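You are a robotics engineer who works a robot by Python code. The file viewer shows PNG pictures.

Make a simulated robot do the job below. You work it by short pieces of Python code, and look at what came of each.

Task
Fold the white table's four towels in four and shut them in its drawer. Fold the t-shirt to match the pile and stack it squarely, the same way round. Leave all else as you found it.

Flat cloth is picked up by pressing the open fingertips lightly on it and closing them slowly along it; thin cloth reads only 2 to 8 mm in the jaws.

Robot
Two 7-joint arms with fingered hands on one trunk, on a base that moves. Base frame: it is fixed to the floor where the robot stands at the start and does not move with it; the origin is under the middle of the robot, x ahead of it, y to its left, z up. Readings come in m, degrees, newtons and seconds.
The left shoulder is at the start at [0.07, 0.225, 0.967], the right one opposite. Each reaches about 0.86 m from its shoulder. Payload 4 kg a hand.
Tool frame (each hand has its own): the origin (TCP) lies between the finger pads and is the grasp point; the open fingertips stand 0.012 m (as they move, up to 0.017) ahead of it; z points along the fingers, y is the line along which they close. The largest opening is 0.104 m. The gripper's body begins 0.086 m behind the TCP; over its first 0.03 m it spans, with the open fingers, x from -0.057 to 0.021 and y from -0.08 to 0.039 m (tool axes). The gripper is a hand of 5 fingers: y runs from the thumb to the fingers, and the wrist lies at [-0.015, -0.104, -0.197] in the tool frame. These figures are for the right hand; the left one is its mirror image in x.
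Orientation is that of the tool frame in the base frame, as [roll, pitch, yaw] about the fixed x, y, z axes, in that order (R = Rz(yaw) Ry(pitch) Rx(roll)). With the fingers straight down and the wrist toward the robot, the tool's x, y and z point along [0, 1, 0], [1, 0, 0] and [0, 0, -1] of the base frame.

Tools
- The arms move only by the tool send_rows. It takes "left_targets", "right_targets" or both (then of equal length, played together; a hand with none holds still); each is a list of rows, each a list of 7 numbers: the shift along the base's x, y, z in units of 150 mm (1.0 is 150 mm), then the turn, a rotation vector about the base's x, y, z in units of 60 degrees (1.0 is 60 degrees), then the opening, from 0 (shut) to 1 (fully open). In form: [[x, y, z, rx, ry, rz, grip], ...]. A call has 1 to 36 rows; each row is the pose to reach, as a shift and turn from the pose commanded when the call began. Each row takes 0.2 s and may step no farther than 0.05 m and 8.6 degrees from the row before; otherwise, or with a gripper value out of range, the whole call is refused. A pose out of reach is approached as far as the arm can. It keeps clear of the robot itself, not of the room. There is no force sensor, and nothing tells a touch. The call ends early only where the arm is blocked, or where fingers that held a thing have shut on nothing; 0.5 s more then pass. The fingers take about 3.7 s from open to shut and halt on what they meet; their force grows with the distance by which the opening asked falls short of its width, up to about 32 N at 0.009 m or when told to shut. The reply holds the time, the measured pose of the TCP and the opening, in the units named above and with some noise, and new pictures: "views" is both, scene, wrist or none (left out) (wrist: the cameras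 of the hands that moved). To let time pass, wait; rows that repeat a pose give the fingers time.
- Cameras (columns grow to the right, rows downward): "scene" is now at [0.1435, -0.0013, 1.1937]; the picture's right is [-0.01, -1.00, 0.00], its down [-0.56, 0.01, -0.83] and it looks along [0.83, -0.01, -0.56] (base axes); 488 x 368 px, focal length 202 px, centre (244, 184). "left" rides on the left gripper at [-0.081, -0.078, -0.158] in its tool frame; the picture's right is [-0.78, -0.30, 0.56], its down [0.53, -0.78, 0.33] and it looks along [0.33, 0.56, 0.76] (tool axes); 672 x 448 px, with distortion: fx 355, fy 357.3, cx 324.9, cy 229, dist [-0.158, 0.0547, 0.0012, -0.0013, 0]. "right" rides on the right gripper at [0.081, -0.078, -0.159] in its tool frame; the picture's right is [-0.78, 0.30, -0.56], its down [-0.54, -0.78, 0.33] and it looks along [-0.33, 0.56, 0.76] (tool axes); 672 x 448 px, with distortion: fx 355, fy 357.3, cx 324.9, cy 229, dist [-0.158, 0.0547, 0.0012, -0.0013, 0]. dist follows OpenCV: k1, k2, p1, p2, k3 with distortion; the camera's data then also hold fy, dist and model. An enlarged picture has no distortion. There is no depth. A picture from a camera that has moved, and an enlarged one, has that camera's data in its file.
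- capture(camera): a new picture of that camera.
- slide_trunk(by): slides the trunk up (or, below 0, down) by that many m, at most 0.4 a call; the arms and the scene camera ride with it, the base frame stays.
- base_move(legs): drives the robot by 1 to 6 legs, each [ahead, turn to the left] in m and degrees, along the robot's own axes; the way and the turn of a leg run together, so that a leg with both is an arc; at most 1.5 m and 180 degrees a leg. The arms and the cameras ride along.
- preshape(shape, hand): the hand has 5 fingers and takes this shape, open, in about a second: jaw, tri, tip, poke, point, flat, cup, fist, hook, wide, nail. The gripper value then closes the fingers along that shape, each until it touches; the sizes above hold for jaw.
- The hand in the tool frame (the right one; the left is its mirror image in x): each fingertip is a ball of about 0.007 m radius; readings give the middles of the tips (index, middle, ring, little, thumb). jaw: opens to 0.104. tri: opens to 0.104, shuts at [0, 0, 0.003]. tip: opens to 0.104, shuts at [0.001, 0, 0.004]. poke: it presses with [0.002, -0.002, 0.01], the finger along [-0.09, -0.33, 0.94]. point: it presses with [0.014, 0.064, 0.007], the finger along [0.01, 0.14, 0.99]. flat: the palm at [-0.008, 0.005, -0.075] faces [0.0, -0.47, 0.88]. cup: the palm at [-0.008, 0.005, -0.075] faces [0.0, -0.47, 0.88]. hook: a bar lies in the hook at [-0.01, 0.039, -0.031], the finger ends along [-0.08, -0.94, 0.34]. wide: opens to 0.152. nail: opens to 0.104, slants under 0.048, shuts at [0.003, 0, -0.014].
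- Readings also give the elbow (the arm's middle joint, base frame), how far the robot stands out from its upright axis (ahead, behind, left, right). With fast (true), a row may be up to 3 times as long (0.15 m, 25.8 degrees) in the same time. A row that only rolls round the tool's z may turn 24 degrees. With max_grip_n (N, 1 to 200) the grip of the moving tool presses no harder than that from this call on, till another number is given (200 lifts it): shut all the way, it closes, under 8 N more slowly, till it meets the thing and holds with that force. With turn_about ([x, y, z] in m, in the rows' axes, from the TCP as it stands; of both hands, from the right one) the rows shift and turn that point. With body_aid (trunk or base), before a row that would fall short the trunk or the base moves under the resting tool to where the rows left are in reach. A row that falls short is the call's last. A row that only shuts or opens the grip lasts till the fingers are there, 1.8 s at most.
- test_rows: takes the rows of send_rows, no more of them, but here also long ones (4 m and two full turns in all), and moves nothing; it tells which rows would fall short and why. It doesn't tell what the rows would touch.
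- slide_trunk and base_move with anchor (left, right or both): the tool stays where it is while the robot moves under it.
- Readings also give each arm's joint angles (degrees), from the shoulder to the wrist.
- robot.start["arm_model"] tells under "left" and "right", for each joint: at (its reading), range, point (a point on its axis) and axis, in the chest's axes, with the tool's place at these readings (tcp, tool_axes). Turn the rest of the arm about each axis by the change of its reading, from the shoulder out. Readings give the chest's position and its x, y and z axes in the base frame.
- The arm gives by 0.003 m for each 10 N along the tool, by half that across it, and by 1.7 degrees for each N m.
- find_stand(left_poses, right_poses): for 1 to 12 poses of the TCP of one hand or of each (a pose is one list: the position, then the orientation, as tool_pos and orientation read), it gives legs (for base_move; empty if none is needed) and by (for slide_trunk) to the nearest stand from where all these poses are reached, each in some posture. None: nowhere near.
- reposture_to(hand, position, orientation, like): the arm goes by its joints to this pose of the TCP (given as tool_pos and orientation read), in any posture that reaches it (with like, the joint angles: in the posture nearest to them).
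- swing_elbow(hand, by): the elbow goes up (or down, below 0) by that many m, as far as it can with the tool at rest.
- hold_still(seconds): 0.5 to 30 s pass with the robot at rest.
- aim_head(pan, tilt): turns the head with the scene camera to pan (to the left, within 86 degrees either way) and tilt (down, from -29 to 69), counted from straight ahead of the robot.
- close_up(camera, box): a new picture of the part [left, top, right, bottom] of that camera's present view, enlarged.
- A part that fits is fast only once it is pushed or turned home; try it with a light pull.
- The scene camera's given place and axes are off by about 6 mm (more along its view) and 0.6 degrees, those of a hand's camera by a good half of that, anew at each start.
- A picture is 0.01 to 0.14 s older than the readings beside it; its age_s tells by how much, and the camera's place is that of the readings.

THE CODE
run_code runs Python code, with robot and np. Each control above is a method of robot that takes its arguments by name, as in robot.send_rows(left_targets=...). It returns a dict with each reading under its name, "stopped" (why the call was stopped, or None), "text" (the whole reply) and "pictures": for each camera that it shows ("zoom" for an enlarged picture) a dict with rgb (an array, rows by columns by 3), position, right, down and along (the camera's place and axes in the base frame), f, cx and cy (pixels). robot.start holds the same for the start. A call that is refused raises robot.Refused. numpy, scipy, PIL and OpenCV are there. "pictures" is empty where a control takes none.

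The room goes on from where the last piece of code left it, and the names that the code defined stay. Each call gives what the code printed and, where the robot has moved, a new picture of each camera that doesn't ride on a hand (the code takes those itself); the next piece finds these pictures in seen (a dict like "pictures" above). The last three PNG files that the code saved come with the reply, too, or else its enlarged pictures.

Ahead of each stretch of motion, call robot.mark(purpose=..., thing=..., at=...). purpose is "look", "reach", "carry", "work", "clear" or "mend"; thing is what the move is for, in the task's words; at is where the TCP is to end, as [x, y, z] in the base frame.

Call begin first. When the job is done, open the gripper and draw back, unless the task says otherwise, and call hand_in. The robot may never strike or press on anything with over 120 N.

Request:
begin()

```text
The code runs in /workdir/runs/start0.
time: 0.0
left_tool_pos: [0.5794, 0.1931, 0.9515]
left_orientation: [-179.9, 0.0, 90.0]
left_gripper_width: 0.1037
left_shape: jaw
left_fingertips: [[-0.0059, 0.0584, 0.0034], [0.011, 0.0597, 0.004], [0.0276, 0.0595, -0.0001], [0.0429, 0.0565, -0.0187], [0.0003, -0.0582, 0.0015]]
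left_joint angles: [94.0, 42.0, -62.3, 99.5, 66.9, -97.8, 50.1]
left_elbow: [0.326, 0.432, 0.994]
right_tool_pos: [0.5774, -0.2476, 0.952]
right_orientation: [180.0, 0.0, 90.0]
right_gripper_width: 0.1037
right_shape: jaw
right_fingertips: [[0.0058, 0.0578, 0.002], [-0.0113, 0.0588, 0.0041], [-0.0274, 0.0597, 0.0001], [-0.0428, 0.0566, -0.0195], [0.0004, -0.0589, 0.0027]]
right_joint angles: [89.0, 47.5, -54.9, 99.7, -113.6, 98.6, -137.5]
right_elbow: [0.305, -0.457, 0.975]
trunk travel left (down, up): [-0.462, 0.478]
robot x, y, heading: [0.0021, -0.0018, 0.0]
stands out: [0.66, 0.27, 0.51, 0.54]
chest position: [0.0002, 0.0, 0.9671]
chest axes: [[1.0, 0.0, -0.0002], [0.0, 1.0, 0.0], [0.0002, 0.0, 1.0]]
head pan, tilt: [-0.8, 34.4]
at 0 s; pictures: scene
```

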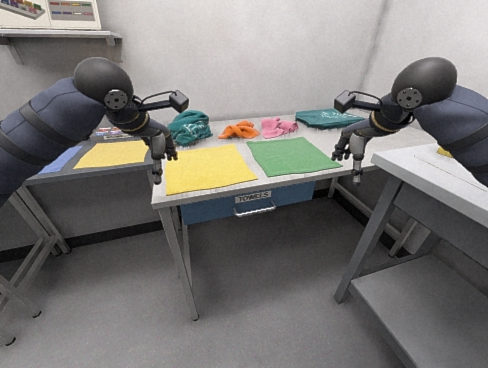

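```python
import numpy as np, cv2
from PIL import Image
print(robot.start.keys())
print(robot.start['text'] if 'text' in robot.start else '')
p=robot.start['pictures']['scene']
print({k:v for k,v in p.items() if k!='rgb'})
r=robot.close_up(camera='scene',box=[140,90,400,240])
print(r['text'])
z=r['pictures']['zoom']; print({k:v for k,v in z.items() if k!='rgb'}, z['rgb'].shape)
Image.fromarray(z['rgb']).save('a.png')
r=robot.capture(camera='left'); Image.fromarray(r['pictures']['left']['rgb']).save('b.png')
r=robot.capture(camera='right'); Image.fromarray(r['pictures']['right']['rgb']).save('c.png')
print(robot.start['arm_model'])
```

```text
dict_keys(['stopped', 'text', 'time', 'left_tool_pos', 'left_orientation', 'left_gripper_width', 'left_shape', 'left_fingertips', 'left_joint angles', 'left_elbow', 'right_tool_pos', 'right_orientation', 'right_gripper_width', 'right_shape', 'right_fingertips', 'right_joint angles', 'right_elbow', 'trunk travel left (down, up)', 'robot x, y, heading', 'stands out', 'chest position', 'chest axes', 'head pan, tilt', 'pictures', 'arm_model'])
time: 0.0
left_tool_pos: [0.5794, 0.1931, 0.9515]
left_orientation: [-179.9, 0.0, 90.0]
left_gripper_width: 0.1037
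left_shape: jaw
left_fingertips: [[-0.0059, 0.0584, 0.0034], [0.011, 0.0597, 0.004], [0.0276, 0.0595, -0.0001], [0.0429, 0.0565, -0.0187], [0.0003, -0.0582, 0.0015]]
left_joint angles: [94.0, 42.0, -62.3, 99.5, 66.9, -97.8, 50.1]
left_elbow: [0.326, 0.432, 0.994]
right_tool_pos: [0.5774, -0.2476, 0.952]
right_orientation: [180.0, 0.0, 90.0]
right_gripper_width: 0.1037
right_shape: jaw
right_fingertips: [[0.0058, 0.0578, 0.002], [-0.0113, 0.0588, 0.0041], [-0.0274, 0.0597, 0.0001], [-0.0428, 0.0566, -0.0195], [0.0004, -0.0589, 0.0027]]
right_joint angles: [89.0, 47.5, -54.9, 99.7, -113.6, 98.6, -137.5]
right_elbow: [0.305, -0.457, 0.975]
trunk travel left (down, up): [-0.462, 0.478]
robot x, y, heading: [0.0021, -0.0018, 0.0]
stands out: [0.66, 0.27, 0.51, 0.54]
chest position: [0.0002, 0.0, 0.9671]
chest axes: [[1.0, 0.0, -0.0002], [0.0, 1.0, 0.0], [0.0002, 0.0, 1.0]]
head pan, tilt: [-0.8, 34.4]
{'position': array([ 0.1435, -0.0013,  1.1937]), 'right': array([-0.0135, -0.9999,  0.    ]), 'down': array([-0.5646,  0.0076, -0.8253]), 'along': array([ 0.8253, -0.0111, -0.5647]), 'f': 202.1, 'cx': 244.0, 'cy': 184.0, 'age_s': 0.039}
1.88 times; it has an f, cx and cy of its own
{'position': array([ 0.1435, -0.0013,  1.1937]), 'right': array([-0.0135, -0.9999,  0.    ]), 'down': array([-0.5646,  0.0076, -0.8253]), 'along': array([ 0.8253, -0.0111, -0.5647]), 'f': 379.4, 'cx': 195.2, 'cy': 219.7, 'age_s': 0.039} (368, 488, 3)
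{'left': {'at': [94.0, 41.96, -62.27, 99.52, 66.95, -97.77, 50.07], 'range': [[-66.0, 170.0], [-23.0, 147.0], [-147.0, 147.0], [2.0, 144.0], [-164.0, 164.0], [-115.0, 115.0], [-172.0, 172.0]], 'point': [[0.0698, 0.155, 0.0001], [0.0698, 0.225, 0.0001], [0.1433, 0.2912, 0.0052], [0.3258, 0.4325, 0.0273], [0.3846, 0.3681, 0.0787], [0.4747, 0.208, 0.182], [0.5078, 0.208, 0.138]], 'axis': [[0.0, -1.0, 0.0], [-0.0699, 0.0, 0.9976], [-0.7418, -0.6686, -0.052], [0.3723, -0.346, -0.8612], [-0.4274, 0.7597, -0.49], [-0.6123, -0.6421, -0.4614], [-0.6012, -0.0008, 0.7991]], 'slides': [False, False, False, False, False, False, False], 'tcp': [0.5791, 0.1931, -0.0154], 'tool_axes': [[-0.0007, 1.0, 0.0005], [1.0, 0.0007, -0.0007], [-0.0007, 0.0005, -1.0]]}, 'right': {'at': [89.01, 47.51, -54.92, 99.66, -113.61, 98.63, -137.46], 'range': [[-66.0, 170.0], [-23.0, 147.0], [-147.0, 147.0], [2.0, 144.0], [-164.0, 164.0], [-115.0, 115.0], [-172.0, 172.0]], 'point': [[0.0698, -0.155, 0.0001], [0.0698, -0.225, 0.0001], [0.1367, -0.298, -0.0011], [0.305, -0.4573, 0.0076], [0.369, -0.4036, 0.0646], [0.4726, -0.2627, 0.1823], [0.5057, -0.2626, 0.1384]], 'axis': [[0.0, -1.0, 0.0], [-0.017, 0.0, -0.9999], [0.6754, -0.7374, -0.0115], [-0.4098, -0.3882, 0.8254], [0.4911, 0.6687, 0.5584], [-0.5402, 0.7366, -0.407], [0.602, 0.0003, -0.7985]], 'slides': [False, False, False, False, False, False, False], 'tcp': [0.577, -0.2476, -0.0149], 'tool_axes': [[-0.0005, 1.0, 0.0], [1.0, 0.0005, 0.0002], [0.0002, 0.0, -1.0]]}}
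at 0 s; pictures: a.png, b.png, c.png
```

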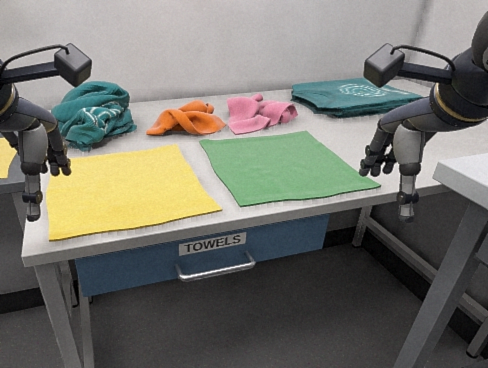

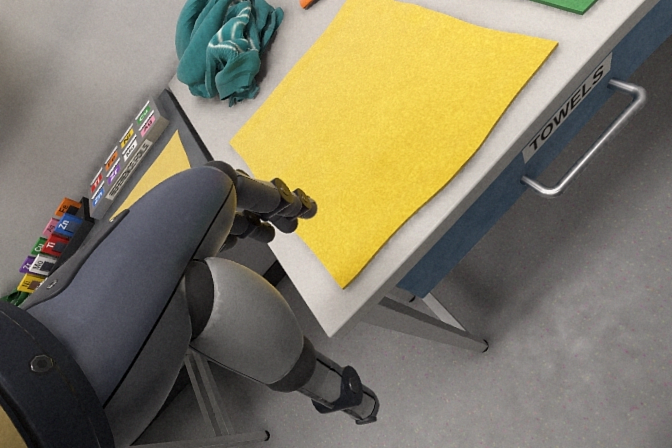

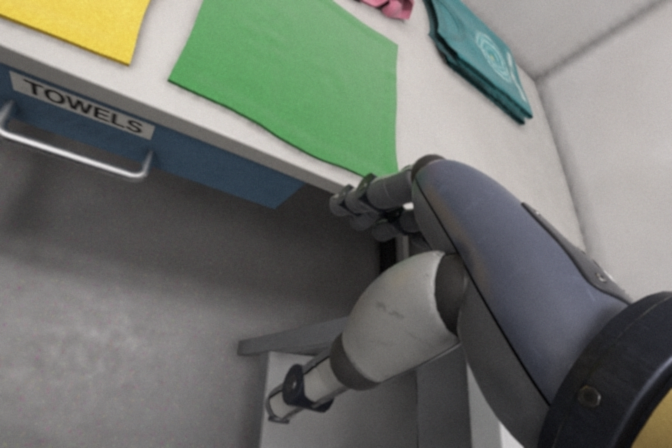

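```python
def zoom(cam,box,name):
    r=robot.close_up(camera=cam,box=box); z=r['pictures']['zoom']
    Image.fromarray(z['rgb']).save(name); return z
z1=zoom('scene',[160,95,260,170],'a.png')
z2=zoom('scene',[280,85,380,160],'b.png')
z3=zoom('scene',[350,110,488,214],'c.png')
```

```text
at 0 s; pictures: a.png, b.png, c.png
```

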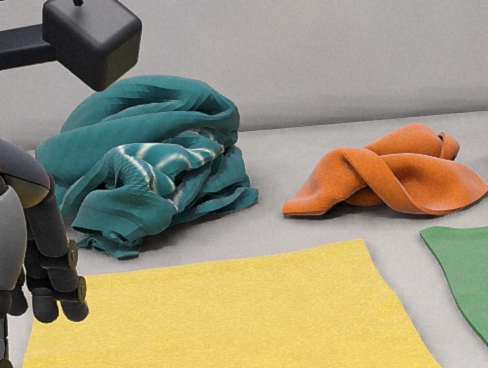

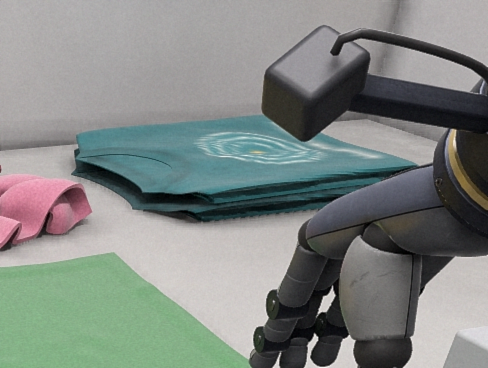

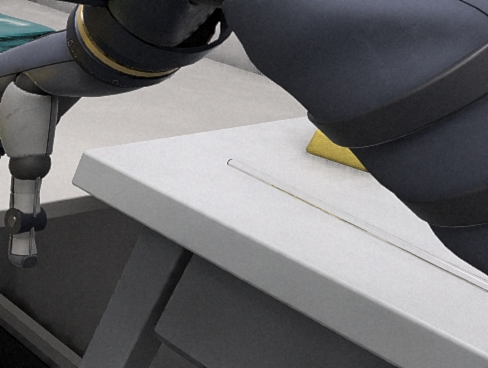

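```python
def ray(p,u,v):
    if 'dist' in p and p['dist'] is not None and np.any(np.array(p['dist'])!=0):
        K=np.array([[p['f'],0,p['cx']],[0,p.get('fy',p['f']),p['cy']],[0,0,1]])
        xy=cv2.undistortPointsIter(np.array([[[u,v]]],float),K,np.array(p['dist'],float),None,None,(3,50,1e-9))[0,0]
    else:
        xy=np.array([(u-p['cx'])/p['f'],(v-p['cy'])/p.get('fy',p['f'])])
    d=np.array(p['along'])+xy[0]*np.array(p['right'])+xy[1]*np.array(p['down'])
    return np.array(p['position']),d/np.linalg.norm(d)
def tri(*obs):
    A=np.zeros((3,3));b=np.zeros(3);rs=[]
    for p,u,v in obs:
        o,d=ray(p,u,v);M=np.eye(3)-np.outer(d,d);A+=M;b+=M@o;rs.append((o,M))
    X=np.linalg.solve(A,b)
    return X,[round(float(np.linalg.norm(M@(X-o))),4) for o,M in rs]
def onz(p,u,v,z):
    o,d=ray(p,u,v);return o+d*(z-o[2])/d[2]
def proj(p,X):
    X=np.atleast_2d(X)-np.array(p['position'])
    c=np.stack([X@np.array(p['right']),X@np.array(p['down']),X@np.array(p['along'])],1)
    x=c[:,0]/c[:,2];y=c[:,1]/c[:,2]
    if 'dist' in p and p['dist'] is not None:
        k1,k2,p1,p2,k3=p['dist'];r2=x*x+y*y;g=1+k1*r2+k2*r2*r2+k3*r2**3
        x,y=x*g+2*p1*x*y+p2*(r2+2*x*x),y*g+p1*(r2+2*y*y)+2*p2*x*y
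    return np.stack([p['f']*x+p['cx'],p.get('fy',p['f'])*y+p['cy']],1)
np.set_printoptions(precision=4,suppress=True)
L0=robot.capture(camera='left')['pictures']['left'];R0=robot.capture(camera='right')['pictures']['right']
print({k:v for k,v in L0.items() if k!='rgb'})
S0=z
print('yFL',tri((S0,49,240),(L0,343,289)))
print('yFR',tri((S0,222,210),(L0,558,43),(R0,130,65)))
print('gFL',tri((S0,240,206),(L0,582,14),(R0,168,80)))
print('gBR',tri((S0,306,131),(R0,398,44)))
print('tableFL',tri((S0,22,257),(L0,331,336)))
print('handleL',tri((S0,183,279),(L0,552,193),(R0,2,133)))
print('handleR',tri((S0,252,264),(L0,642,93),(R0,140,178)))
print('hbaseL',tri((S0,178,266),(L0,523,181),(R0,12,104)))
print('hbaseR',tri((S0,246,253),(L0,613,84),(R0,150,152)))
print('drawer BL',tri((S0,81,296),(L0,420,297)))
print('drawer BR',tri((S0,324,247),(R0,275,209)))
```

```text
{'position': array([0.5008, 0.1124, 1.1106]), 'right': array([-0.2959, -0.7763, -0.5566]), 'down': array([-0.7785,  0.5336, -0.3305]), 'along': array([ 0.5536,  0.3354, -0.7623]), 'f': 355.0, 'cx': 324.9, 'cy': 229.0, 'fy': 357.3, 'dist': array([-0.158 ,  0.0547,  0.0012, -0.0013,  0.    ]), 'model': 'radial', 'age_s': 0.046}
yFL (array([0.643 , 0.2395, 0.815 ]), [0.0069, 0.0069])
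yFR (array([ 0.7349, -0.0511,  0.8174]), [0.0096, 0.0026, 0.0073])
gFL (array([ 0.7479, -0.0854,  0.8166]), [0.0096, 0.0025, 0.0074])
gBR (array([ 1.0396, -0.2814,  0.8574]), [0.0131, 0.0131])
tableFL (array([0.6088, 0.2725, 0.8085]), [0.0065, 0.0065])
handleL (array([0.6513, 0.0211, 0.7219]), [0.0083, 0.003, 0.0059])
handleR (array([ 0.6909, -0.1096,  0.7228]), [0.0083, 0.0032, 0.0069])
hbaseL (array([0.6806, 0.0341, 0.7262]), [0.0111, 0.0053, 0.0064])
hbaseR (array([ 0.7209, -0.1008,  0.7251]), [0.0092, 0.0008, 0.0086])
drawer BL (array([0.6423, 0.2067, 0.6841]), [0.0047, 0.0047])
drawer BR (array([ 0.7747, -0.2735,  0.694 ]), [0.0102, 0.0102])
at 0 s; pictures: none, as the robot has not moved
```

```python
print('yFR',tri((L0,558,43),(R0,130,65)))
print('gFL',tri((L0,582,14),(R0,168,80)))
print('handleR',tri((L0,642,93),(R0,140,178)))
Sstart=robot.capture(camera='scene')['pictures']['scene']
robot.mark(purpose='look',thing='room beside the white table',at=[0.577,-0.248,0.952])
r=robot.aim_head(pan=-45,tilt=42)
SR=r['pictures']['scene']
def save(p,name,s=2):
    im=Image.fromarray(p['rgb'] if isinstance(p,dict) else p); im.resize((int(im.width*s),int(im.height*s)),Image.LANCZOS).save(name)
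save(SR,'a.png')
print(r['text'])
```

```text
yFR (array([ 0.7334, -0.0465,  0.8238]), [0.001, 0.001])
gFL (array([ 0.7462, -0.0801,  0.8226]), [0.0012, 0.0012])
handleR (array([ 0.6887, -0.1044,  0.7331]), [0.0006, 0.0006])
time: 1.5
left_tool_pos: [0.5794, 0.1931, 0.9515]
left_orientation: [-179.9, 0.0, 90.0]
left_gripper_width: 0.1037
left_shape: jaw
left_fingertips: [[-0.0059, 0.0584, 0.0034], [0.011, 0.0597, 0.004], [0.0276, 0.0595, -0.0001], [0.0429, 0.0565, -0.0187], [0.0003, -0.0582, 0.0015]]
left_joint angles: [94.0, 42.0, -62.3, 99.5, 66.9, -97.8, 50.1]
left_elbow: [0.326, 0.432, 0.994]
right_tool_pos: [0.5774, -0.2476, 0.952]
right_orientation: [180.0, 0.0, 90.0]
right_gripper_width: 0.1037
right_shape: jaw
right_fingertips: [[0.0058, 0.0578, 0.002], [-0.0113, 0.0588, 0.0041], [-0.0274, 0.0597, 0.0001], [-0.0428, 0.0566, -0.0195], [0.0004, -0.0589, 0.0027]]
right_joint angles: [89.0, 47.5, -54.9, 99.7, -113.6, 98.6, -137.5]
right_elbow: [0.305, -0.457, 0.975]
trunk travel left (down, up): [-0.462, 0.478]
robot x, y, heading: [0.0021, -0.0018, 0.0]
stands out: [0.66, 0.27, 0.51, 0.54]
chest position: [0.0002, 0.0, 0.9671]
chest axes: [[1.0, 0.0, -0.0002], [0.0, 1.0, 0.0], [0.0002, 0.0, 1.0]]
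head pan, tilt: [-45.1, 42.0]
at 2 s; pictures: scene, a.png
```

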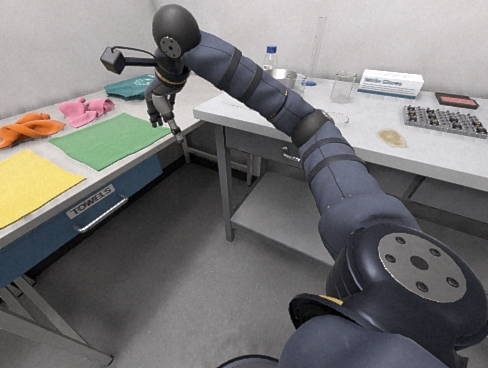

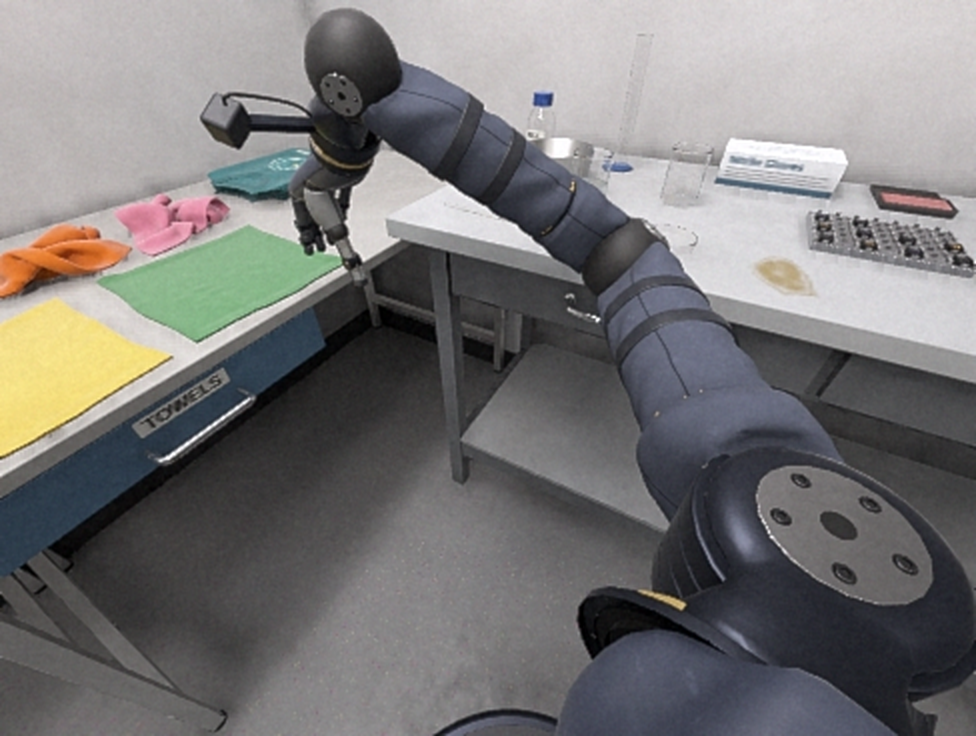

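```python
ZT=0.82
for nm,p,uv in [('L',L0,[(331,336),(400,262),(655,0)]),('R',R0,[(0,47),(330,180)])]:
    for u,v in uv: print(nm,onz(p,u,v,ZT))
print('leg',onz(Sstart,338,303,0),onz(SR,230,241,0))
for zz in (0.88,0.92,0.96):
    print(zz,'corner',onz(Sstart,372,155,zz),onz(SR,194,108,zz),'edge',onz(Sstart,488,212,zz),onz(SR,488,172,zz))
print('white leg',onz(Sstart,195,319,0))
print('left table', onz(Sstart,28,180,0.8),onz(Sstart,155,165,0.8),onz(Sstart,67,252,0),onz(Sstart,37,315,0))
def topview(p,x0,x1,y0,y1,z,res=0.001):
    xs=np.arange(x1,x0,-res);ys=np.arange(y1,y0,-res)
    X,Y=np.meshgrid(xs,ys,indexing='ij')
    P=np.stack([X.ravel(),Y.ravel(),np.full(X.size,z)],1)
    uv=proj(p,P).astype(np.float32)
    dep=(P-p['position'])@p['along']; uv[dep<0.05]=-1
    return cv2.remap(p['rgb'],uv[:,0].reshape(X.shape),uv[:,1].reshape(X.shape),cv2.INTER_CUBIC)
Image.fromarray(topview(S0,0.5,1.5,-1.0,0.5,ZT,0.0015)).save('a.png')
Image.fromarray(topview(L0,0.5,1.3,-0.4,0.6,ZT,0.0015)).save('b.png')
Image.fromarray(topview(R0,0.5,1.5,-1.0,0.2,ZT,0.0015)).save('c.png')
```

```text
L [0.6048 0.2735 0.82  ]
L [0.634  0.1823 0.82  ]
L [ 0.7125 -0.116   0.82  ]
R [0.6752 0.0285 0.82  ]
R [ 0.7713 -0.2776  0.82  ]
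leg [ 0.6963 -0.5372  0.    ] [ 0.705  -0.5242  0.    ]
0.88 corner [ 0.7746 -0.455   0.88  ] [ 0.7919 -0.472   0.88  ] edge [ 0.4811 -0.5636  0.88  ] [-0.0331 -0.7415  0.88  ]
0.92 corner [ 0.6941 -0.3972  0.92  ] [ 0.7018 -0.4176  0.92  ] edge [ 0.4381 -0.4919  0.92  ] [-0.0138 -0.6514  0.92  ]
0.96 corner [ 0.6136 -0.3393  0.96  ] [ 0.6117 -0.3633  0.96  ] edge [ 0.395  -0.4202  0.96  ] [ 0.0055 -0.5613  0.96  ]
white leg [0.6264 0.2516 0.    ]
left table [0.7544 0.7579 0.8   ] [0.8582 0.345  0.8   ] [1.0605 1.2275 0.    ] [0.6571 1.1037 0.    ]
at 2 s; pictures: a.png, b.png, c.png
```

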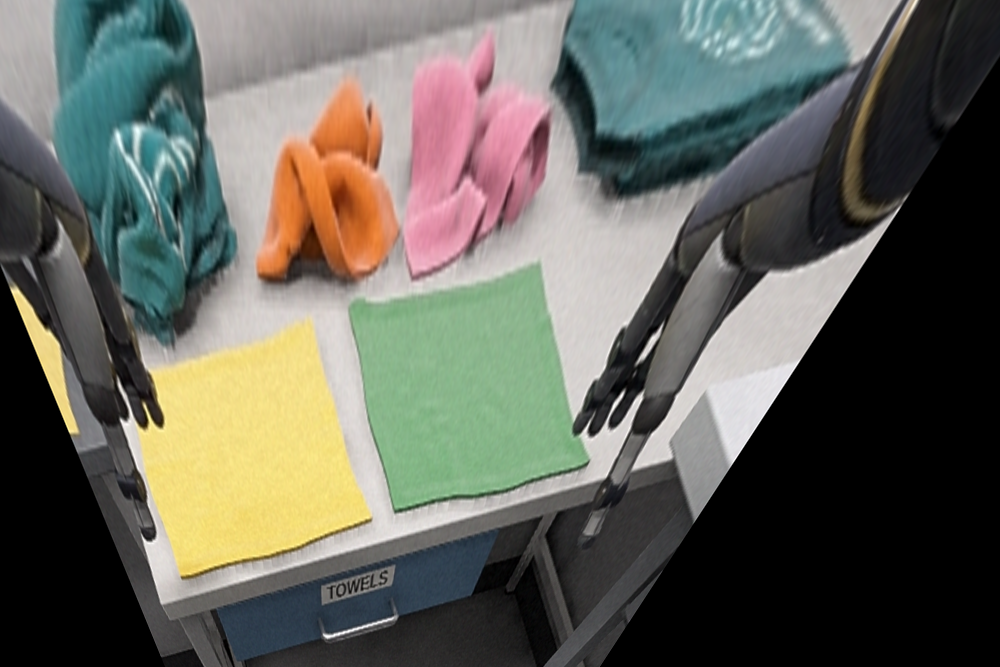

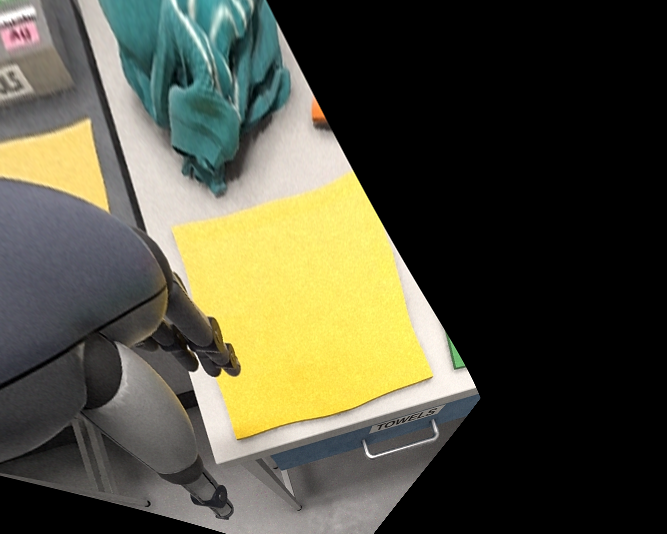

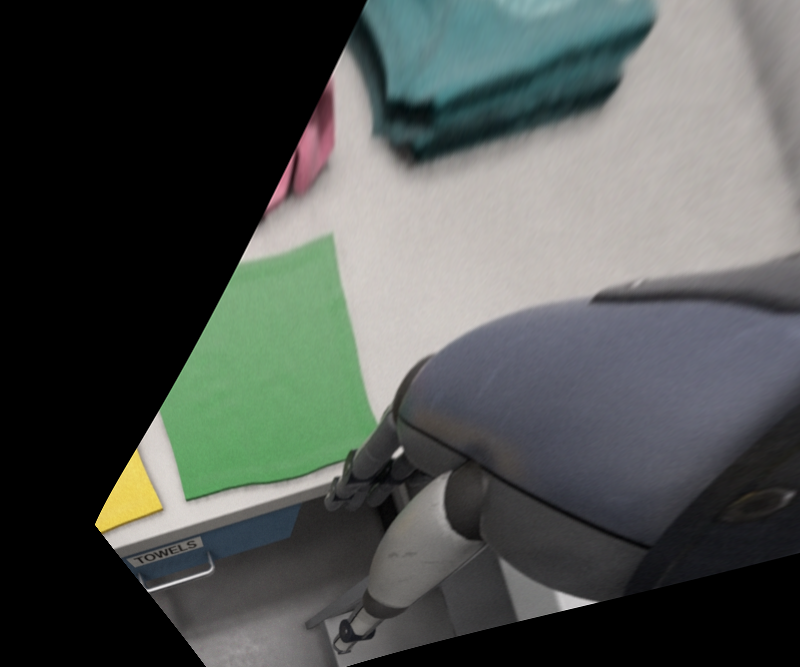

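```python
from scipy.spatial.transform import Rotation as Rot, Slerp
TH=np.radians(16.6); O=np.array([0.6048,0.2735,0.0])
RT=Rot.from_euler('z',TH).as_matrix()
def W(X,Y=None,Z=None):
    v=np.array(X,float) if Y is None else np.array([X,Y,Z],float)
    return O+v@RT.T
def T(P): return (np.array(P,float)-O)@RT
last=None
def brief(r):
    global last; last=r
    for h in ('left','right'):
        print(h,'T',T(r[h+'_tool_pos']),'ori',r[h+'_orientation'],'w',r[h+'_gripper_width'],'elb',T(r[h+'_elbow']).round(3),'q',r[h+'_joint angles'])
    b=r['robot x, y, heading']
    print('t',r['time'],'base',T([b[0],b[1],0])[:2],b[2],'chest z',r['chest position'][2],'stopped',r['stopped'])
robot.mark(purpose='reach',thing='towels on the white table',at=[0.577,-0.248,1.17])
r=robot.slide_trunk(by=0.22); brief(r)
r=robot.aim_head(pan=0,tilt=48)
S1=r['pictures']['scene']; save(S1,'a.png')
```

```text
left T [-0.0471 -0.0702  1.1705] ori [180.0, 0.0, 90.0] w 0.1037 elb [-0.222  0.233  1.214] q [93.9, 42.0, -62.3, 99.7, 66.9, -97.6, 50.2]
right T [-0.175  -0.4912  1.1713] ori [180.0, 0.0, 90.0] w 0.1037 elb [-0.496 -0.614  1.194] q [88.9, 47.5, -54.9, 99.8, -113.7, 98.6, -137.4]
t 5.0 base [-0.6562 -0.0916] 0.0 chest z 1.1874 stopped None
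at 7 s; pictures: scene, a.png
```

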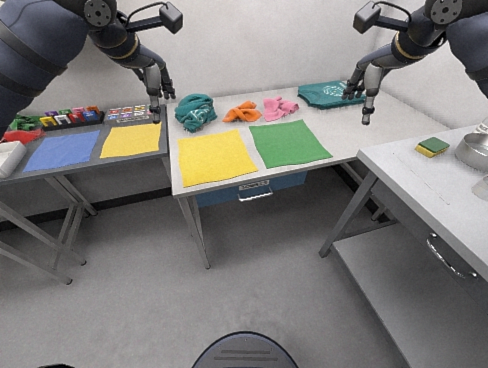

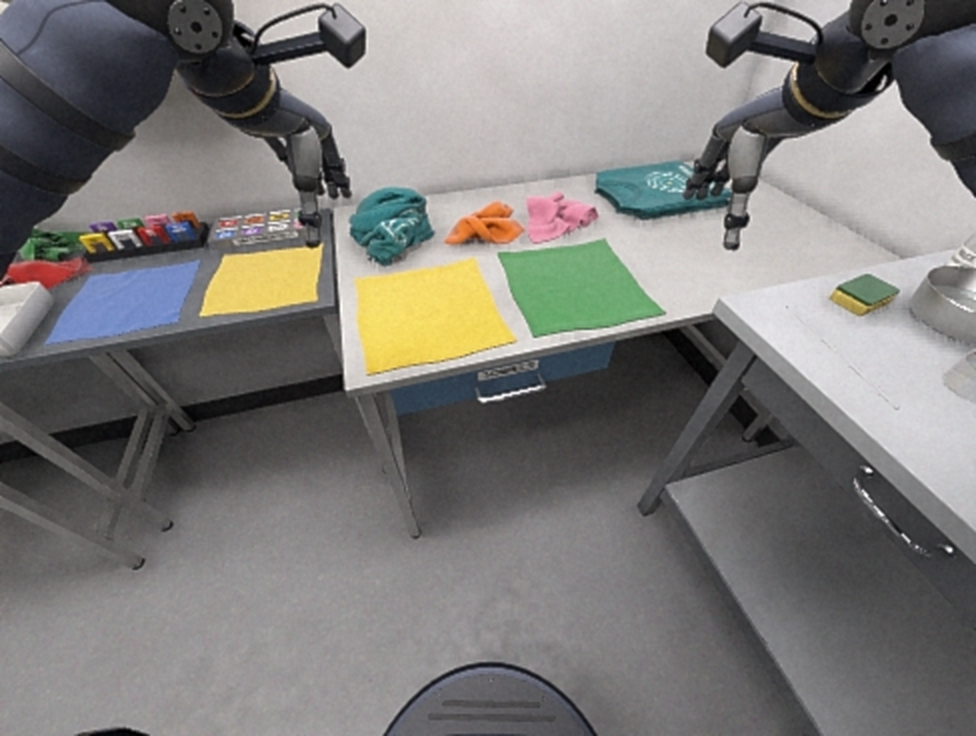

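```python
L1=robot.capture(camera='left')['pictures']['left'];R1=robot.capture(camera='right')['pictures']['right']
save(L1,'a.png',1.5);save(R1,'b.png',1.5)
Z1=robot.close_up(camera='scene',box=[160,95,370,215])['pictures']['zoom']; save(Z1,'c.png',2)
print(Z1['rgb'].shape)
print('bench corner',T(tri((Sstart,372,155),(SR,194,108),(S1,359.5,150))[0]))
for u,v in [(195,352),(243,331),(297,367)]: print(onz(S1,u,v,0.3),onz(S1,u,v,0.2))
```

```text
(368, 488, 3)
bench corner [-0.0491 -0.7489  0.8848]
[0.1746 0.2036 0.3   ] [0.1785 0.2223 0.2   ]
[0.2454 0.004  0.3   ] [0.2557 0.0044 0.2   ]
[ 0.1277 -0.2126  0.3   ] [ 0.1273 -0.2321  0.2   ]
at 7 s; pictures: a.png, b.png, c.png
```

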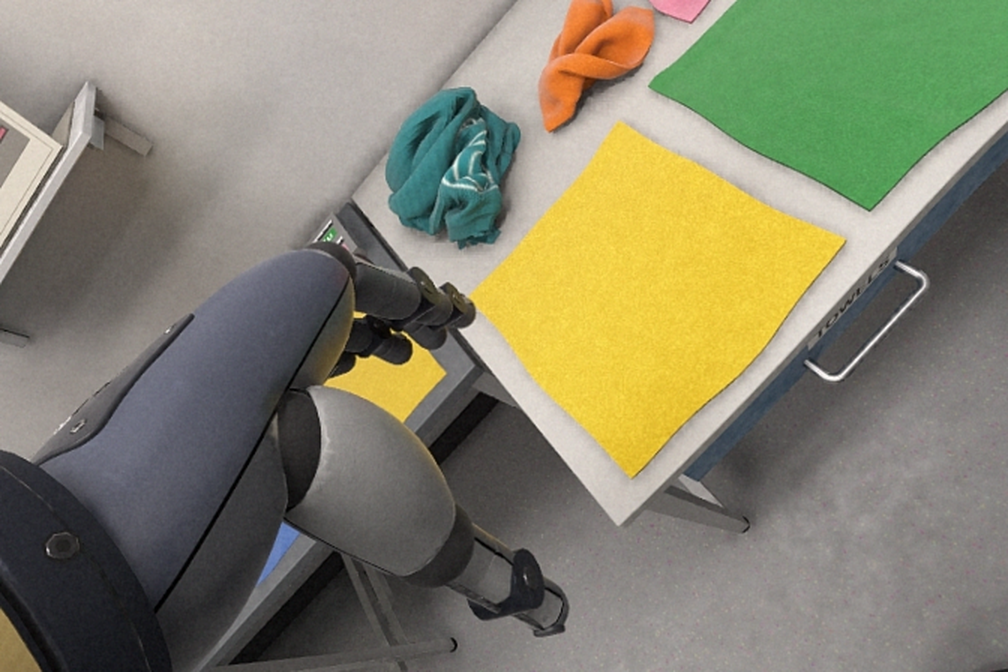

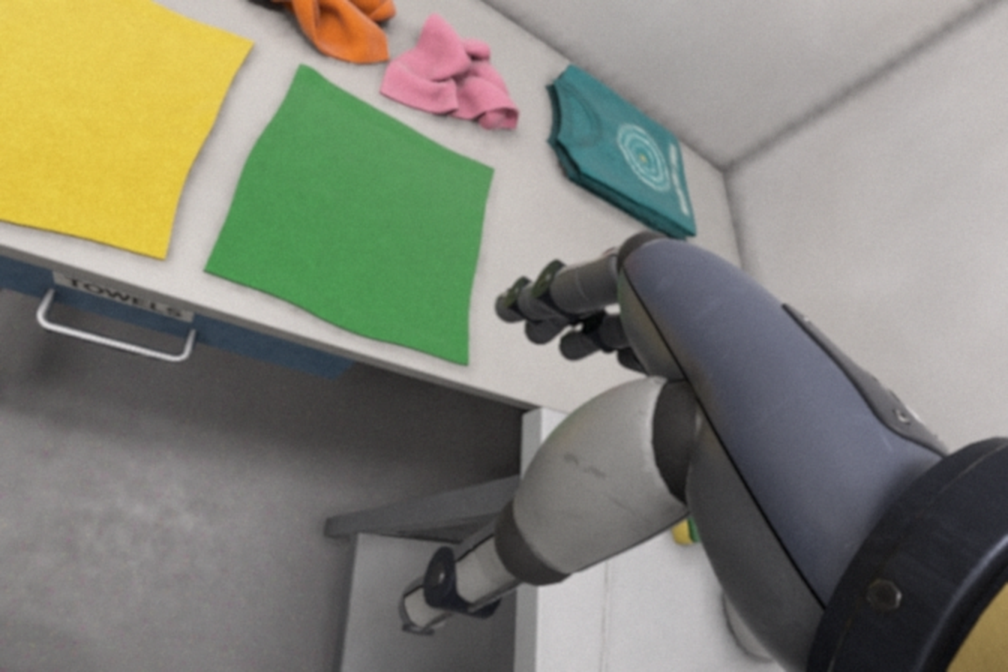

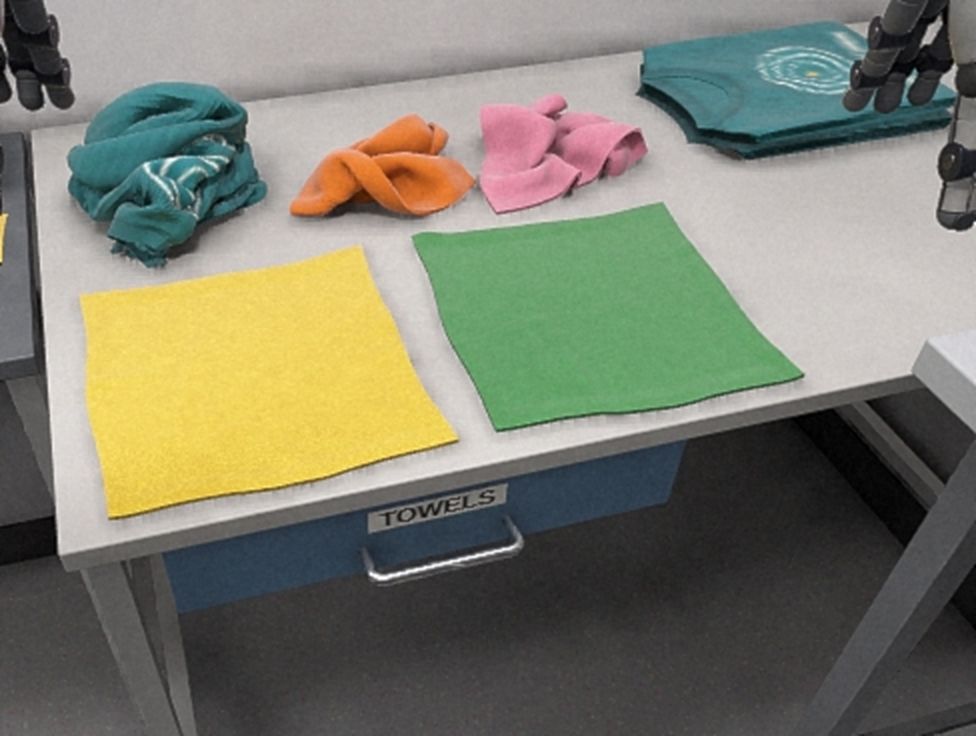

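```python
from scipy.optimize import least_squares
OBS=[]
def add(cam,p,s,d):
    for k,(u,v) in d.items(): OBS.append((cam,p,k,u/s,v/s))
add('left',L1,1.5,dict(yFL=(632,478),yFR=(846,241),yBR=(618,121),gFL=(870,210),gBL=(649,86),tFL=(619,526),pink=(692,22),tBL=(352,199)))
add('right',R1,1.5,dict(yFR=(165,259),yBR=(254,42),gFL=(205,270),gBL=(302,64),gBR=(493,169),gFR=(468,365),pink=(380,92),bench=(541,407)))
add('scene',Z1,2,dict(yFL=(109,517),yFR=(458,439),yBR=(360,246),yBL=(80,296),gFL=(497,430),gFR=(804,375),gBL=(412,235),gBR=(663,203),tFL=(60,556),pink=(497,213),tBL=(31,130),bench=(929,339)))
add('scene',S0,1,dict(yFL=(49,240),yFR=(222,210),yBR=(177,144),gFL=(240,206),gFR=(381,186),gBL=(199,140),gBR=(306,131),tFL=(22,257)))
add('left',L0,1,dict(yFL=(343,289),yFR=(558,43),yBL=(230,146),gFL=(582,14),tFL=(331,336)))
add('right',R0,1,dict(yFR=(130,65),gFL=(168,80),gBR=(398,44)))
CAL={c:np.zeros(6) for c in ('scene','left','right')}
def corr(p,c):
    M=np.stack([p['right'],p['down'],p['along']],1)
    U,_,Vt=np.linalg.svd(M);M=U@Vt
    M2=M@Rot.from_rotvec(c[3:]).as_matrix()
    q=dict(p);q['position']=np.array(p['position'])+M@c[:3];q['right'],q['down'],q['along']=M2.T
    return q
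def bundle(OBS,flat=None,known={}):
    names=sorted({o[2] for o in OBS}-set(known))
    X0=[tri(*[(o[1],o[3],o[4]) for o in OBS if o[2]==n])[0] for n in names]
    cams=['scene','left','right']
    def f(x):
        C={c:x[6*i:6*i+6] for i,c in enumerate(cams)};P=dict(zip(names,x[18:].reshape(-1,3)));P.update(known)
        res=[]
        for cam,p,k,u,v in OBS: res+=list((proj(corr(p,C[cam]),P[k])[0]-[u,v])/0.7)
        for c in cams:
            s=1 if c=='scene' else 0.55
            res+=list(C[c][:3]/(0.005*s))+list(C[c][3:]/np.radians(0.5*s))
        if flat:
            zs=np.array([P[k][2] for k in flat]);res+=list((zs-zs.mean())/0.001)
        return np.array(res)
    s=least_squares(f,np.concatenate([np.zeros(18)]+X0),x_scale=0.01)
    C={c:s.x[6*i:6*i+6] for i,c in enumerate(cams)};P=dict(zip(names,s.x[18:].reshape(-1,3)))
    print('rms',np.sqrt(np.mean(s.fun[:2*len(OBS)]**2))*0.7)
    cov=np.linalg.inv(s.jac.T@s.jac); print('sd of first pt',np.sqrt(np.diag(cov))[18+3*names.index('yFR'):][:3])
    return C,P
FL=['yFL','yFR','yBR','yBL','gFL','gFR','gBL','gBR']
CAL,PT=bundle(OBS,FL)
for c in CAL: print(c,CAL[c][:3],np.degrees(CAL[c][3:]))
for k in PT: print(k,T(PT[k]))
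```

```text
rms 0.337653519254734
sd of first pt [0.0022 0.0021 0.0021]
scene [-0.0029 -0.0014 -0.0005] [ 0.6653 -0.7479 -0.5207]
left [ 0.0015 -0.0015 -0.0007] [-0.0899 -0.0783 -0.1886]
right [-0.0012 -0.0003 -0.0008] [-0.2724  0.0453  0.1496]
bench [-0.0371 -0.7343  0.9015]
gBL [ 0.3565 -0.3991  0.8256]
gBR [ 0.3432 -0.6975  0.8255]
gFL [ 0.0333 -0.3794  0.8244]
gFR [ 0.0232 -0.682   0.8254]
pink [ 0.3745 -0.506   0.8265]
tBL [0.7528 0.0058 0.8172]
tFL [0.0012 0.0006 0.8156]
yBL [ 0.3402 -0.035   0.8253]
yBR [ 0.3539 -0.3381  0.8253]
yFL [ 0.0225 -0.0411  0.8253]
yFR [ 0.0307 -0.3433  0.8251]
at 7 s; pictures: none, as the robot has not moved
```

```python
def C(p,cam): return corr(p,CAL[cam])
sr=C(SR,'scene')
for nm,u,v in [('cyl base',309,83),('beaker',342,101),('bowl',285,92),('box',390,97),('petri',335,121),('bottle~',268,80),('edge',488,172),('rack',440,130)]:
    print(nm,T(onz(sr,u,v,0.90)))
s1=C(S1,'scene')
for nm,u,v in [('sponge',433,153),('bowl',470,165),('edge',488,262)]: print(nm,T(onz(s1,u,v,0.90)))
print('shelf',T(onz(s1,331,244,0.2)),T(onz(s1,409,368,0.2)),'leg',T(onz(s1,323,257,0)), 'wleg',T(onz(s1,208,268,0)))
print('dark',T(onz(s1,167,157,0.8)),T(onz(s1,0,186,0.8)))
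z1=C(Z1,'scene');r1=C(R1,'right');l1=C(L1,'left')
print('pile',T(tri((z1,644/2,48/2),(r1,570/1.5,66/1.5))[0]),T(tri((z1,697/2,127/2),(r1,559/1.5,140/1.5))[0]),T(tri((z1,829/2,22/2),(r1,680/1.5,143/1.5))[0]),T(tri((z1,812/2,73/2),(r1,643/1.5,158/1.5))[0]))
print('handle',T(tri((z1,378/2,578/2),(r1,42/1.5,320/1.5),(l1,833/1.5,378/1.5))[0]),T(tri((z1,517/2,548/2),(r1,183/1.5,358/1.5),(l1,925/1.5,282/1.5))[0]))
print('hbase',T(tri((z1,366/2,553/2),(r1,52/1.5,290/1.5),(l1,808/1.5,362/1.5))[0]),T(tri((z1,509/2,522/2),(r1,193/1.5,330/1.5),(l1,898/1.5,264/1.5))[0]))
```

```text
cyl base [-0.3194 -1.2696  0.9   ]
beaker [-0.5033 -1.085   0.9   ]
bowl [-0.2657 -1.0818  0.9   ]
box [-0.6686 -1.2302  0.9   ]
petri [-0.5151 -0.8788  0.9   ]
bottle~ [-0.1215 -1.2219  0.9   ]
edge [-0.8701 -0.7658  0.9   ]
rack [-0.8055 -0.9667  0.9   ]
sponge [-0.136  -0.9894  0.9   ]
bowl [-0.2268 -1.057   0.9   ]
edge [-0.5043 -0.7489  0.9   ]
shelf [-0.1164 -0.8063  0.2   ] [-0.7184 -0.8145  0.2   ] leg [-0.1179 -0.8127  0.    ] wleg [ 0.0276 -0.0235  0.    ]
dark [0.2544 0.0205 0.8   ] [0.2538 0.6647 0.8   ]
pile [ 0.6642 -0.8268  0.8604] [ 0.4797 -0.8168  0.8349] [ 0.646  -1.1123  0.8738] [ 0.5449 -1.0153  0.8544]
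handle [-0.0274 -0.2512  0.7337] [-0.0266 -0.3858  0.7301]
hbase [ 0.0031 -0.2483  0.7348] [ 0.0048 -0.3878  0.7323]
at 7 s; pictures: none, as the robot has not moved
```

```python
AM=robot.start['arm_model']
def fk(h,q):
    m=AM[h];R=np.eye(3);t=np.zeros(3);pts=[];axs=[]
    for i in range(7):
        a=np.array(m['axis'][i]);a=a/np.linalg.norm(a);p=np.array(m['point'][i])
        pts.append(R@p+t);axs.append(R@a)
        Ri=Rot.from_rotvec(a*np.radians(q[i]-m['at'][i])).as_matrix()
        t=R@(p-Ri@p)+t;R=R@Ri
    return R@np.array(m['tcp'])+t,R@np.array(m['tool_axes']).T,np.array(pts),np.array(axs)
def ik(h,P,Rm,q0,it=150,mid=0.02):
    m=AM[h];lo,hi=np.array(m['range']).T;q=np.array(q0,float)
    for k in range(it):
        p,R,pts,axs=fk(h,q)
        e=np.r_[P-p,0.3*Rot.from_matrix(Rm@R.T).as_rotvec()]
        if np.linalg.norm(e)<2e-4: break
        J=np.r_[np.cross(axs,p-pts).T,0.3*axs.T]
        w=np.ones(7)
        for _ in range(3):
            Jw=J*w;dq=w*(Jw.T@np.linalg.solve(Jw@Jw.T+1e-4*np.eye(6),e))
            bad=((q>=hi-2.01)&(dq>0))|((q<=lo+2.01)&(dq<0))
            if not bad.any():break
            w[bad]=0
        dq=np.degrees(dq);dq*=min(1,12/np.abs(dq).max()) if np.abs(dq).max()>0 else 0
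        q=np.clip(q+dq,lo+2,hi-2)
    return q,np.linalg.norm(e),pts[3]
R0m=np.array([[0,1,0],[1,0,0],[0,0,-1.]])   # fingers down, thumb toward the robot
def ori(yaw=0,pitch=0,roll=0):
    # table frame. yaw about z; pitch>0: fingers point toward the finger side (away from the thumb); roll about the closing line
    return Rot.from_euler('z',yaw,degrees=True).as_matrix()@Rot.from_euler('y',-pitch,degrees=True).as_matrix()@Rot.from_euler('x',roll,degrees=True).as_matrix()@R0m
def reach(h,base,cz,P,Rm,q0=None):
    Rb=Rot.from_euler('z',base[2],degrees=True).as_matrix()
    return ik(h,Rb.T@(np.array(P)-[base[0],base[1],cz]),Rb.T@Rm,AM[h]['at'] if q0 is None else q0)
for bx in (-0.36,-0.31):
  for cz in (1.19,1.26):
    print(bx,cz)
    for h,P,o in [('left',(0.32,-0.065,0.835),ori()),('right',(0.33,-0.31,0.835),ori()),('left',(0.06,-0.065,0.85),ori(0,20)),('right',(0.06,-0.31,0.85),ori(0,20)),('left',(0.06,-0.41,0.85),ori(0,20)),('right',(0.06,-0.655,0.85),ori(0,20)),('left',(0.33,-0.42,0.835),ori()),('left',(0.11,-0.06,0.835),ori(-90)),('left',(0.11,-0.30,0.85),ori(-90)),('right',(0.11,-0.66,0.835),ori(90)),('right',(0.11,-0.42,0.85),ori(90))]:
        q,e,el=reach(h,(bx,-0.35,0),cz,P,o);print('  ',h,P,round(e,3),q.round(0),(el+[bx,-0.35,cz]).round(2))
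```

```text
-0.36 1.19
   left (0.32, -0.065, 0.835) 0.0 [ 63.  43. -73.  74.  49. -52.  39.] [-0.06  0.09  1.08]
   right (0.33, -0.31, 0.835) 0.0 [  67.   -1.  -77.   51. -147.   63. -121.] [ 0.02 -0.55  1.07]
   left (0.06, -0.065, 0.85) 0.0 [ 38.  80. -83. 136. -15. -57.  97.] [-0.24  0.2   1.13]
   right (0.06, -0.31, 0.85) 0.0 [  80.    3. -121.  118. -161.  103.  -53.] [ 0.03 -0.57  1.12]
   left (0.06, -0.41, 0.85) 0.0 [  60.    7. -104.  115.    2. -107.  104.] [-0.01 -0.1   1.02]
   right (0.06, -0.655, 0.85) 0.0 [ -25.   23.   12.  135. -162.   54. -170.] [-0.4  -0.71  0.91]
   left (0.33, -0.42, 0.835) 0.0 [ 70.  -6. -83.  45.  37. -61.  61.] [ 0.02 -0.18  1.08]
   left (0.11, -0.06, 0.835) 0.0 [ 51.  63. -65.  91. 109. -67. -75.] [-0.16  0.16  1.09]
   left (0.11, -0.3, 0.85) 0.0 [ 59.  37. -74.  99.  87. -59. -37.] [-0.05  0.06  1.05]
   right (0.11, -0.66, 0.835) 0.149 [  97.   59. -145.  110. -144.    3. -170.] [-0.11 -0.85  1.2 ]
   right (0.11, -0.42, 0.85) 0.055 [ 109.   25. -145.  111. -109.    3. -170.] [ 0.   -0.7   1.27]
-0.36 1.26
   left (0.32, -0.065, 0.835) 0.0 [ 58.  39. -75.  66.  47. -43.  39.] [-0.06  0.07  1.12]
   right (0.33, -0.31, 0.835) 0.0 [  62.   -5.  -79.   39. -150.   54. -121.] [ 0.   -0.52  1.11]
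   left (0.06, -0.065, 0.85) 0.0 [ 31.  73. -85. 126. -26. -55. 104.] [-0.23  0.18  1.16]
   right (0.06, -0.31, 0.85) 0.0 [  79.   -4. -133.  109. -161.   96.  -42.] [ 0.03 -0.54  1.18]
   left (0.06, -0.41, 0.85) 0.0 [  52.    8. -106.  106.   -7.  -99.  105.] [-0.03 -0.1   1.05]
   right (0.06, -0.655, 0.85) 0.01 [ -28.   24.    8.  124. -162.   40. -170.] [-0.41 -0.71  0.99]
   left (0.33, -0.42, 0.835) 0.0 [ 65. -12. -84.  29.  35. -50.  59.] [-0.   -0.21  1.13]
   left (0.11, -0.06, 0.835) 0.0 [ 46.  59. -68.  84. 109. -61. -82.] [-0.15  0.15  1.14]
   left (0.11, -0.3, 0.85) 0.0 [ 55.  35. -79.  92.  86. -52. -44.] [-0.06  0.05  1.1 ]
   right (0.11, -0.66, 0.835) 0.099 [  84.   50. -145.   77. -162.  -37. -147.] [-0.07 -0.82  1.22]
   right (0.11, -0.42, 0.85) 0.033 [  96.   24. -145.   96. -162.  -11. -123.] [ 0.02 -0.7   1.28]
-0.31 1.19
   left (0.32, -0.065, 0.835) 0.0 [ 60.  50. -74.  88.  45. -54.  47.] [-0.04  0.12  1.08]
   right (0.33, -0.31, 0.835) 0.0 [  65.    6.  -79.   68. -150.   71. -113.] [ 0.06 -0.59  1.05]
   left (0.06, -0.065, 0.85) 0.002 [ 29.  84. -84. 142. -25. -60. 103.] [-0.21  0.2   1.15]
   right (0.06, -0.31, 0.85) 0.0 [  76.   -1. -122.  123. -162.  112.  -50.] [ 0.08 -0.55  1.1 ]
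   left (0.06, -0.41, 0.85) 0.0 [  43.    7.  -96.  120.  -16. -113.   90.] [-0.02 -0.1   0.95]
   right (0.06, -0.655, 0.85) 0.061 [ 113.  117. -145.  142. -162.   35. -126.] [-0.36 -0.87  1.12]
   left (0.33, -0.42, 0.835) 0.0 [ 68.   1. -85.  63.  34. -69.  71.] [ 0.07 -0.14  1.07]
   left (0.11, -0.06, 0.835) 0.0 [ 48.  71. -67. 102. 110. -61. -73.] [-0.14  0.18  1.11]
   left (0.11, -0.3, 0.85) 0.0 [ 57.  42. -76. 110.  82. -57. -29.] [-0.02  0.08  1.05]
   right (0.11, -0.66, 0.835) 0.143 [  97.   63. -145.  118. -145.    9. -170.] [-0.08 -0.86  1.19]
   right (0.11, -0.42, 0.85) 0.033 [ 109.   27. -145.  117. -110.    5. -170.] [ 0.05 -0.72  1.27]
-0.31 1.26
   left (0.32, -0.065, 0.835) 0.0 [ 55.  46. -76.  80.  40. -46.  49.] [-0.04  0.1   1.12]
   right (0.33, -0.31, 0.835) 0.0 [  59.    3.  -81.   60. -155.   63. -112.] [ 0.05 -0.57  1.09]
   left (0.06, -0.065, 0.85) 0.0 [ 27.  76. -89. 131. -35. -60. 109.] [-0.2   0.19  1.17]
   right (0.06, -0.31, 0.85) 0.0 [  75.   -7. -134.  113. -162.  104.  -39.] [ 0.07 -0.52  1.16]
   left (0.06, -0.41, 0.85) 0.0 [  50.    6. -111.  110.   -9. -107.  109.] [ 0.01 -0.11  1.04]
   right (0.06, -0.655, 0.85) 0.011 [ -39.   23.   11.  129. -162.   35. -170.] [-0.41 -0.71  1.01]
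   left (0.33, -0.42, 0.835) 0.0 [ 62.  -2. -87.  54.  29. -61.  71.] [ 0.05 -0.16  1.11]
   left (0.11, -0.06, 0.835) 0.0 [ 43.  66. -70.  95. 109. -55. -80.] [-0.13  0.17  1.15]
   left (0.11, -0.3, 0.85) 0.0 [ 53.  40. -82. 103.  80. -49. -35.] [-0.03  0.07  1.1 ]
   right (0.11, -0.66, 0.835) 0.103 [  85.   57. -145.   92. -162.  -23. -155.] [-0.05 -0.85  1.23]
   right (0.11, -0.42, 0.85) 0.024 [  98.   26. -145.  109. -116.    2. -170.] [ 0.06 -0.71  1.29]
at 7 s; pictures: none, as the robot has not moved
```

```python
def baseT(r=None):
    b=(r or last)['robot x, y, heading'];p=T([b[0],b[1],0]);return np.array([p[0],p[1],b[2]-np.degrees(TH)])
def legs_to(X,Y,H,back=False):
    b=baseT();d=np.array([X,Y])-b[:2];a=np.degrees(np.arctan2(d[1],d[0]));L=np.linalg.norm(d)
    if back: a+=180;L=-L
    wrap=lambda x:(x+180)%360-180
    return [[0,wrap(a-b[2])],[L,0],[0,wrap(H-a)]]
lg=legs_to(-0.345,-0.35,0);print(lg)
robot.mark(purpose='reach',thing='yellow towel',at=W(0.23,-0.16,1.17).tolist())
r=robot.base_move(legs=lg);brief(r)
r=robot.aim_head(pan=0,tilt=56)
S2=C(r['pictures']['scene'],'scene')
def overlay(p,pts,name,s=2):
    im=cv2.resize(p['rgb'],None,fx=s,fy=s,interpolation=cv2.INTER_CUBIC)
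    for P in pts:
        u,v=proj(p,P)[0]*s;cv2.circle(im,(int(u),int(v)),3,(255,0,0),1)
    Image.fromarray(im).save(name)
overlay(S2,PT.values(),'a.png')
```

```text
[[0, np.float64(-23.096643337737476)], [np.float64(0.40449189856827567), 0], [0, np.float64(39.6966433377375)]]
left T [ 0.2334 -0.1577  1.171 ] ori [-179.9, -0.1, 106.3] w 0.1037 elb [-0.018  0.084  1.214] q [93.9, 41.9, -62.2, 99.6, 66.9, -97.8, 50.2]
right T [ 0.229  -0.5983  1.172 ] ori [-180.0, 0.0, 106.3] w 0.1037 elb [-0.045 -0.805  1.195] q [89.0, 47.5, -54.9, 99.7, -113.6, 98.6, -137.5]
t 12.2 base [-0.3485 -0.3467] 16.3 chest z 1.1874 stopped None
at 13 s; pictures: scene, a.png
```

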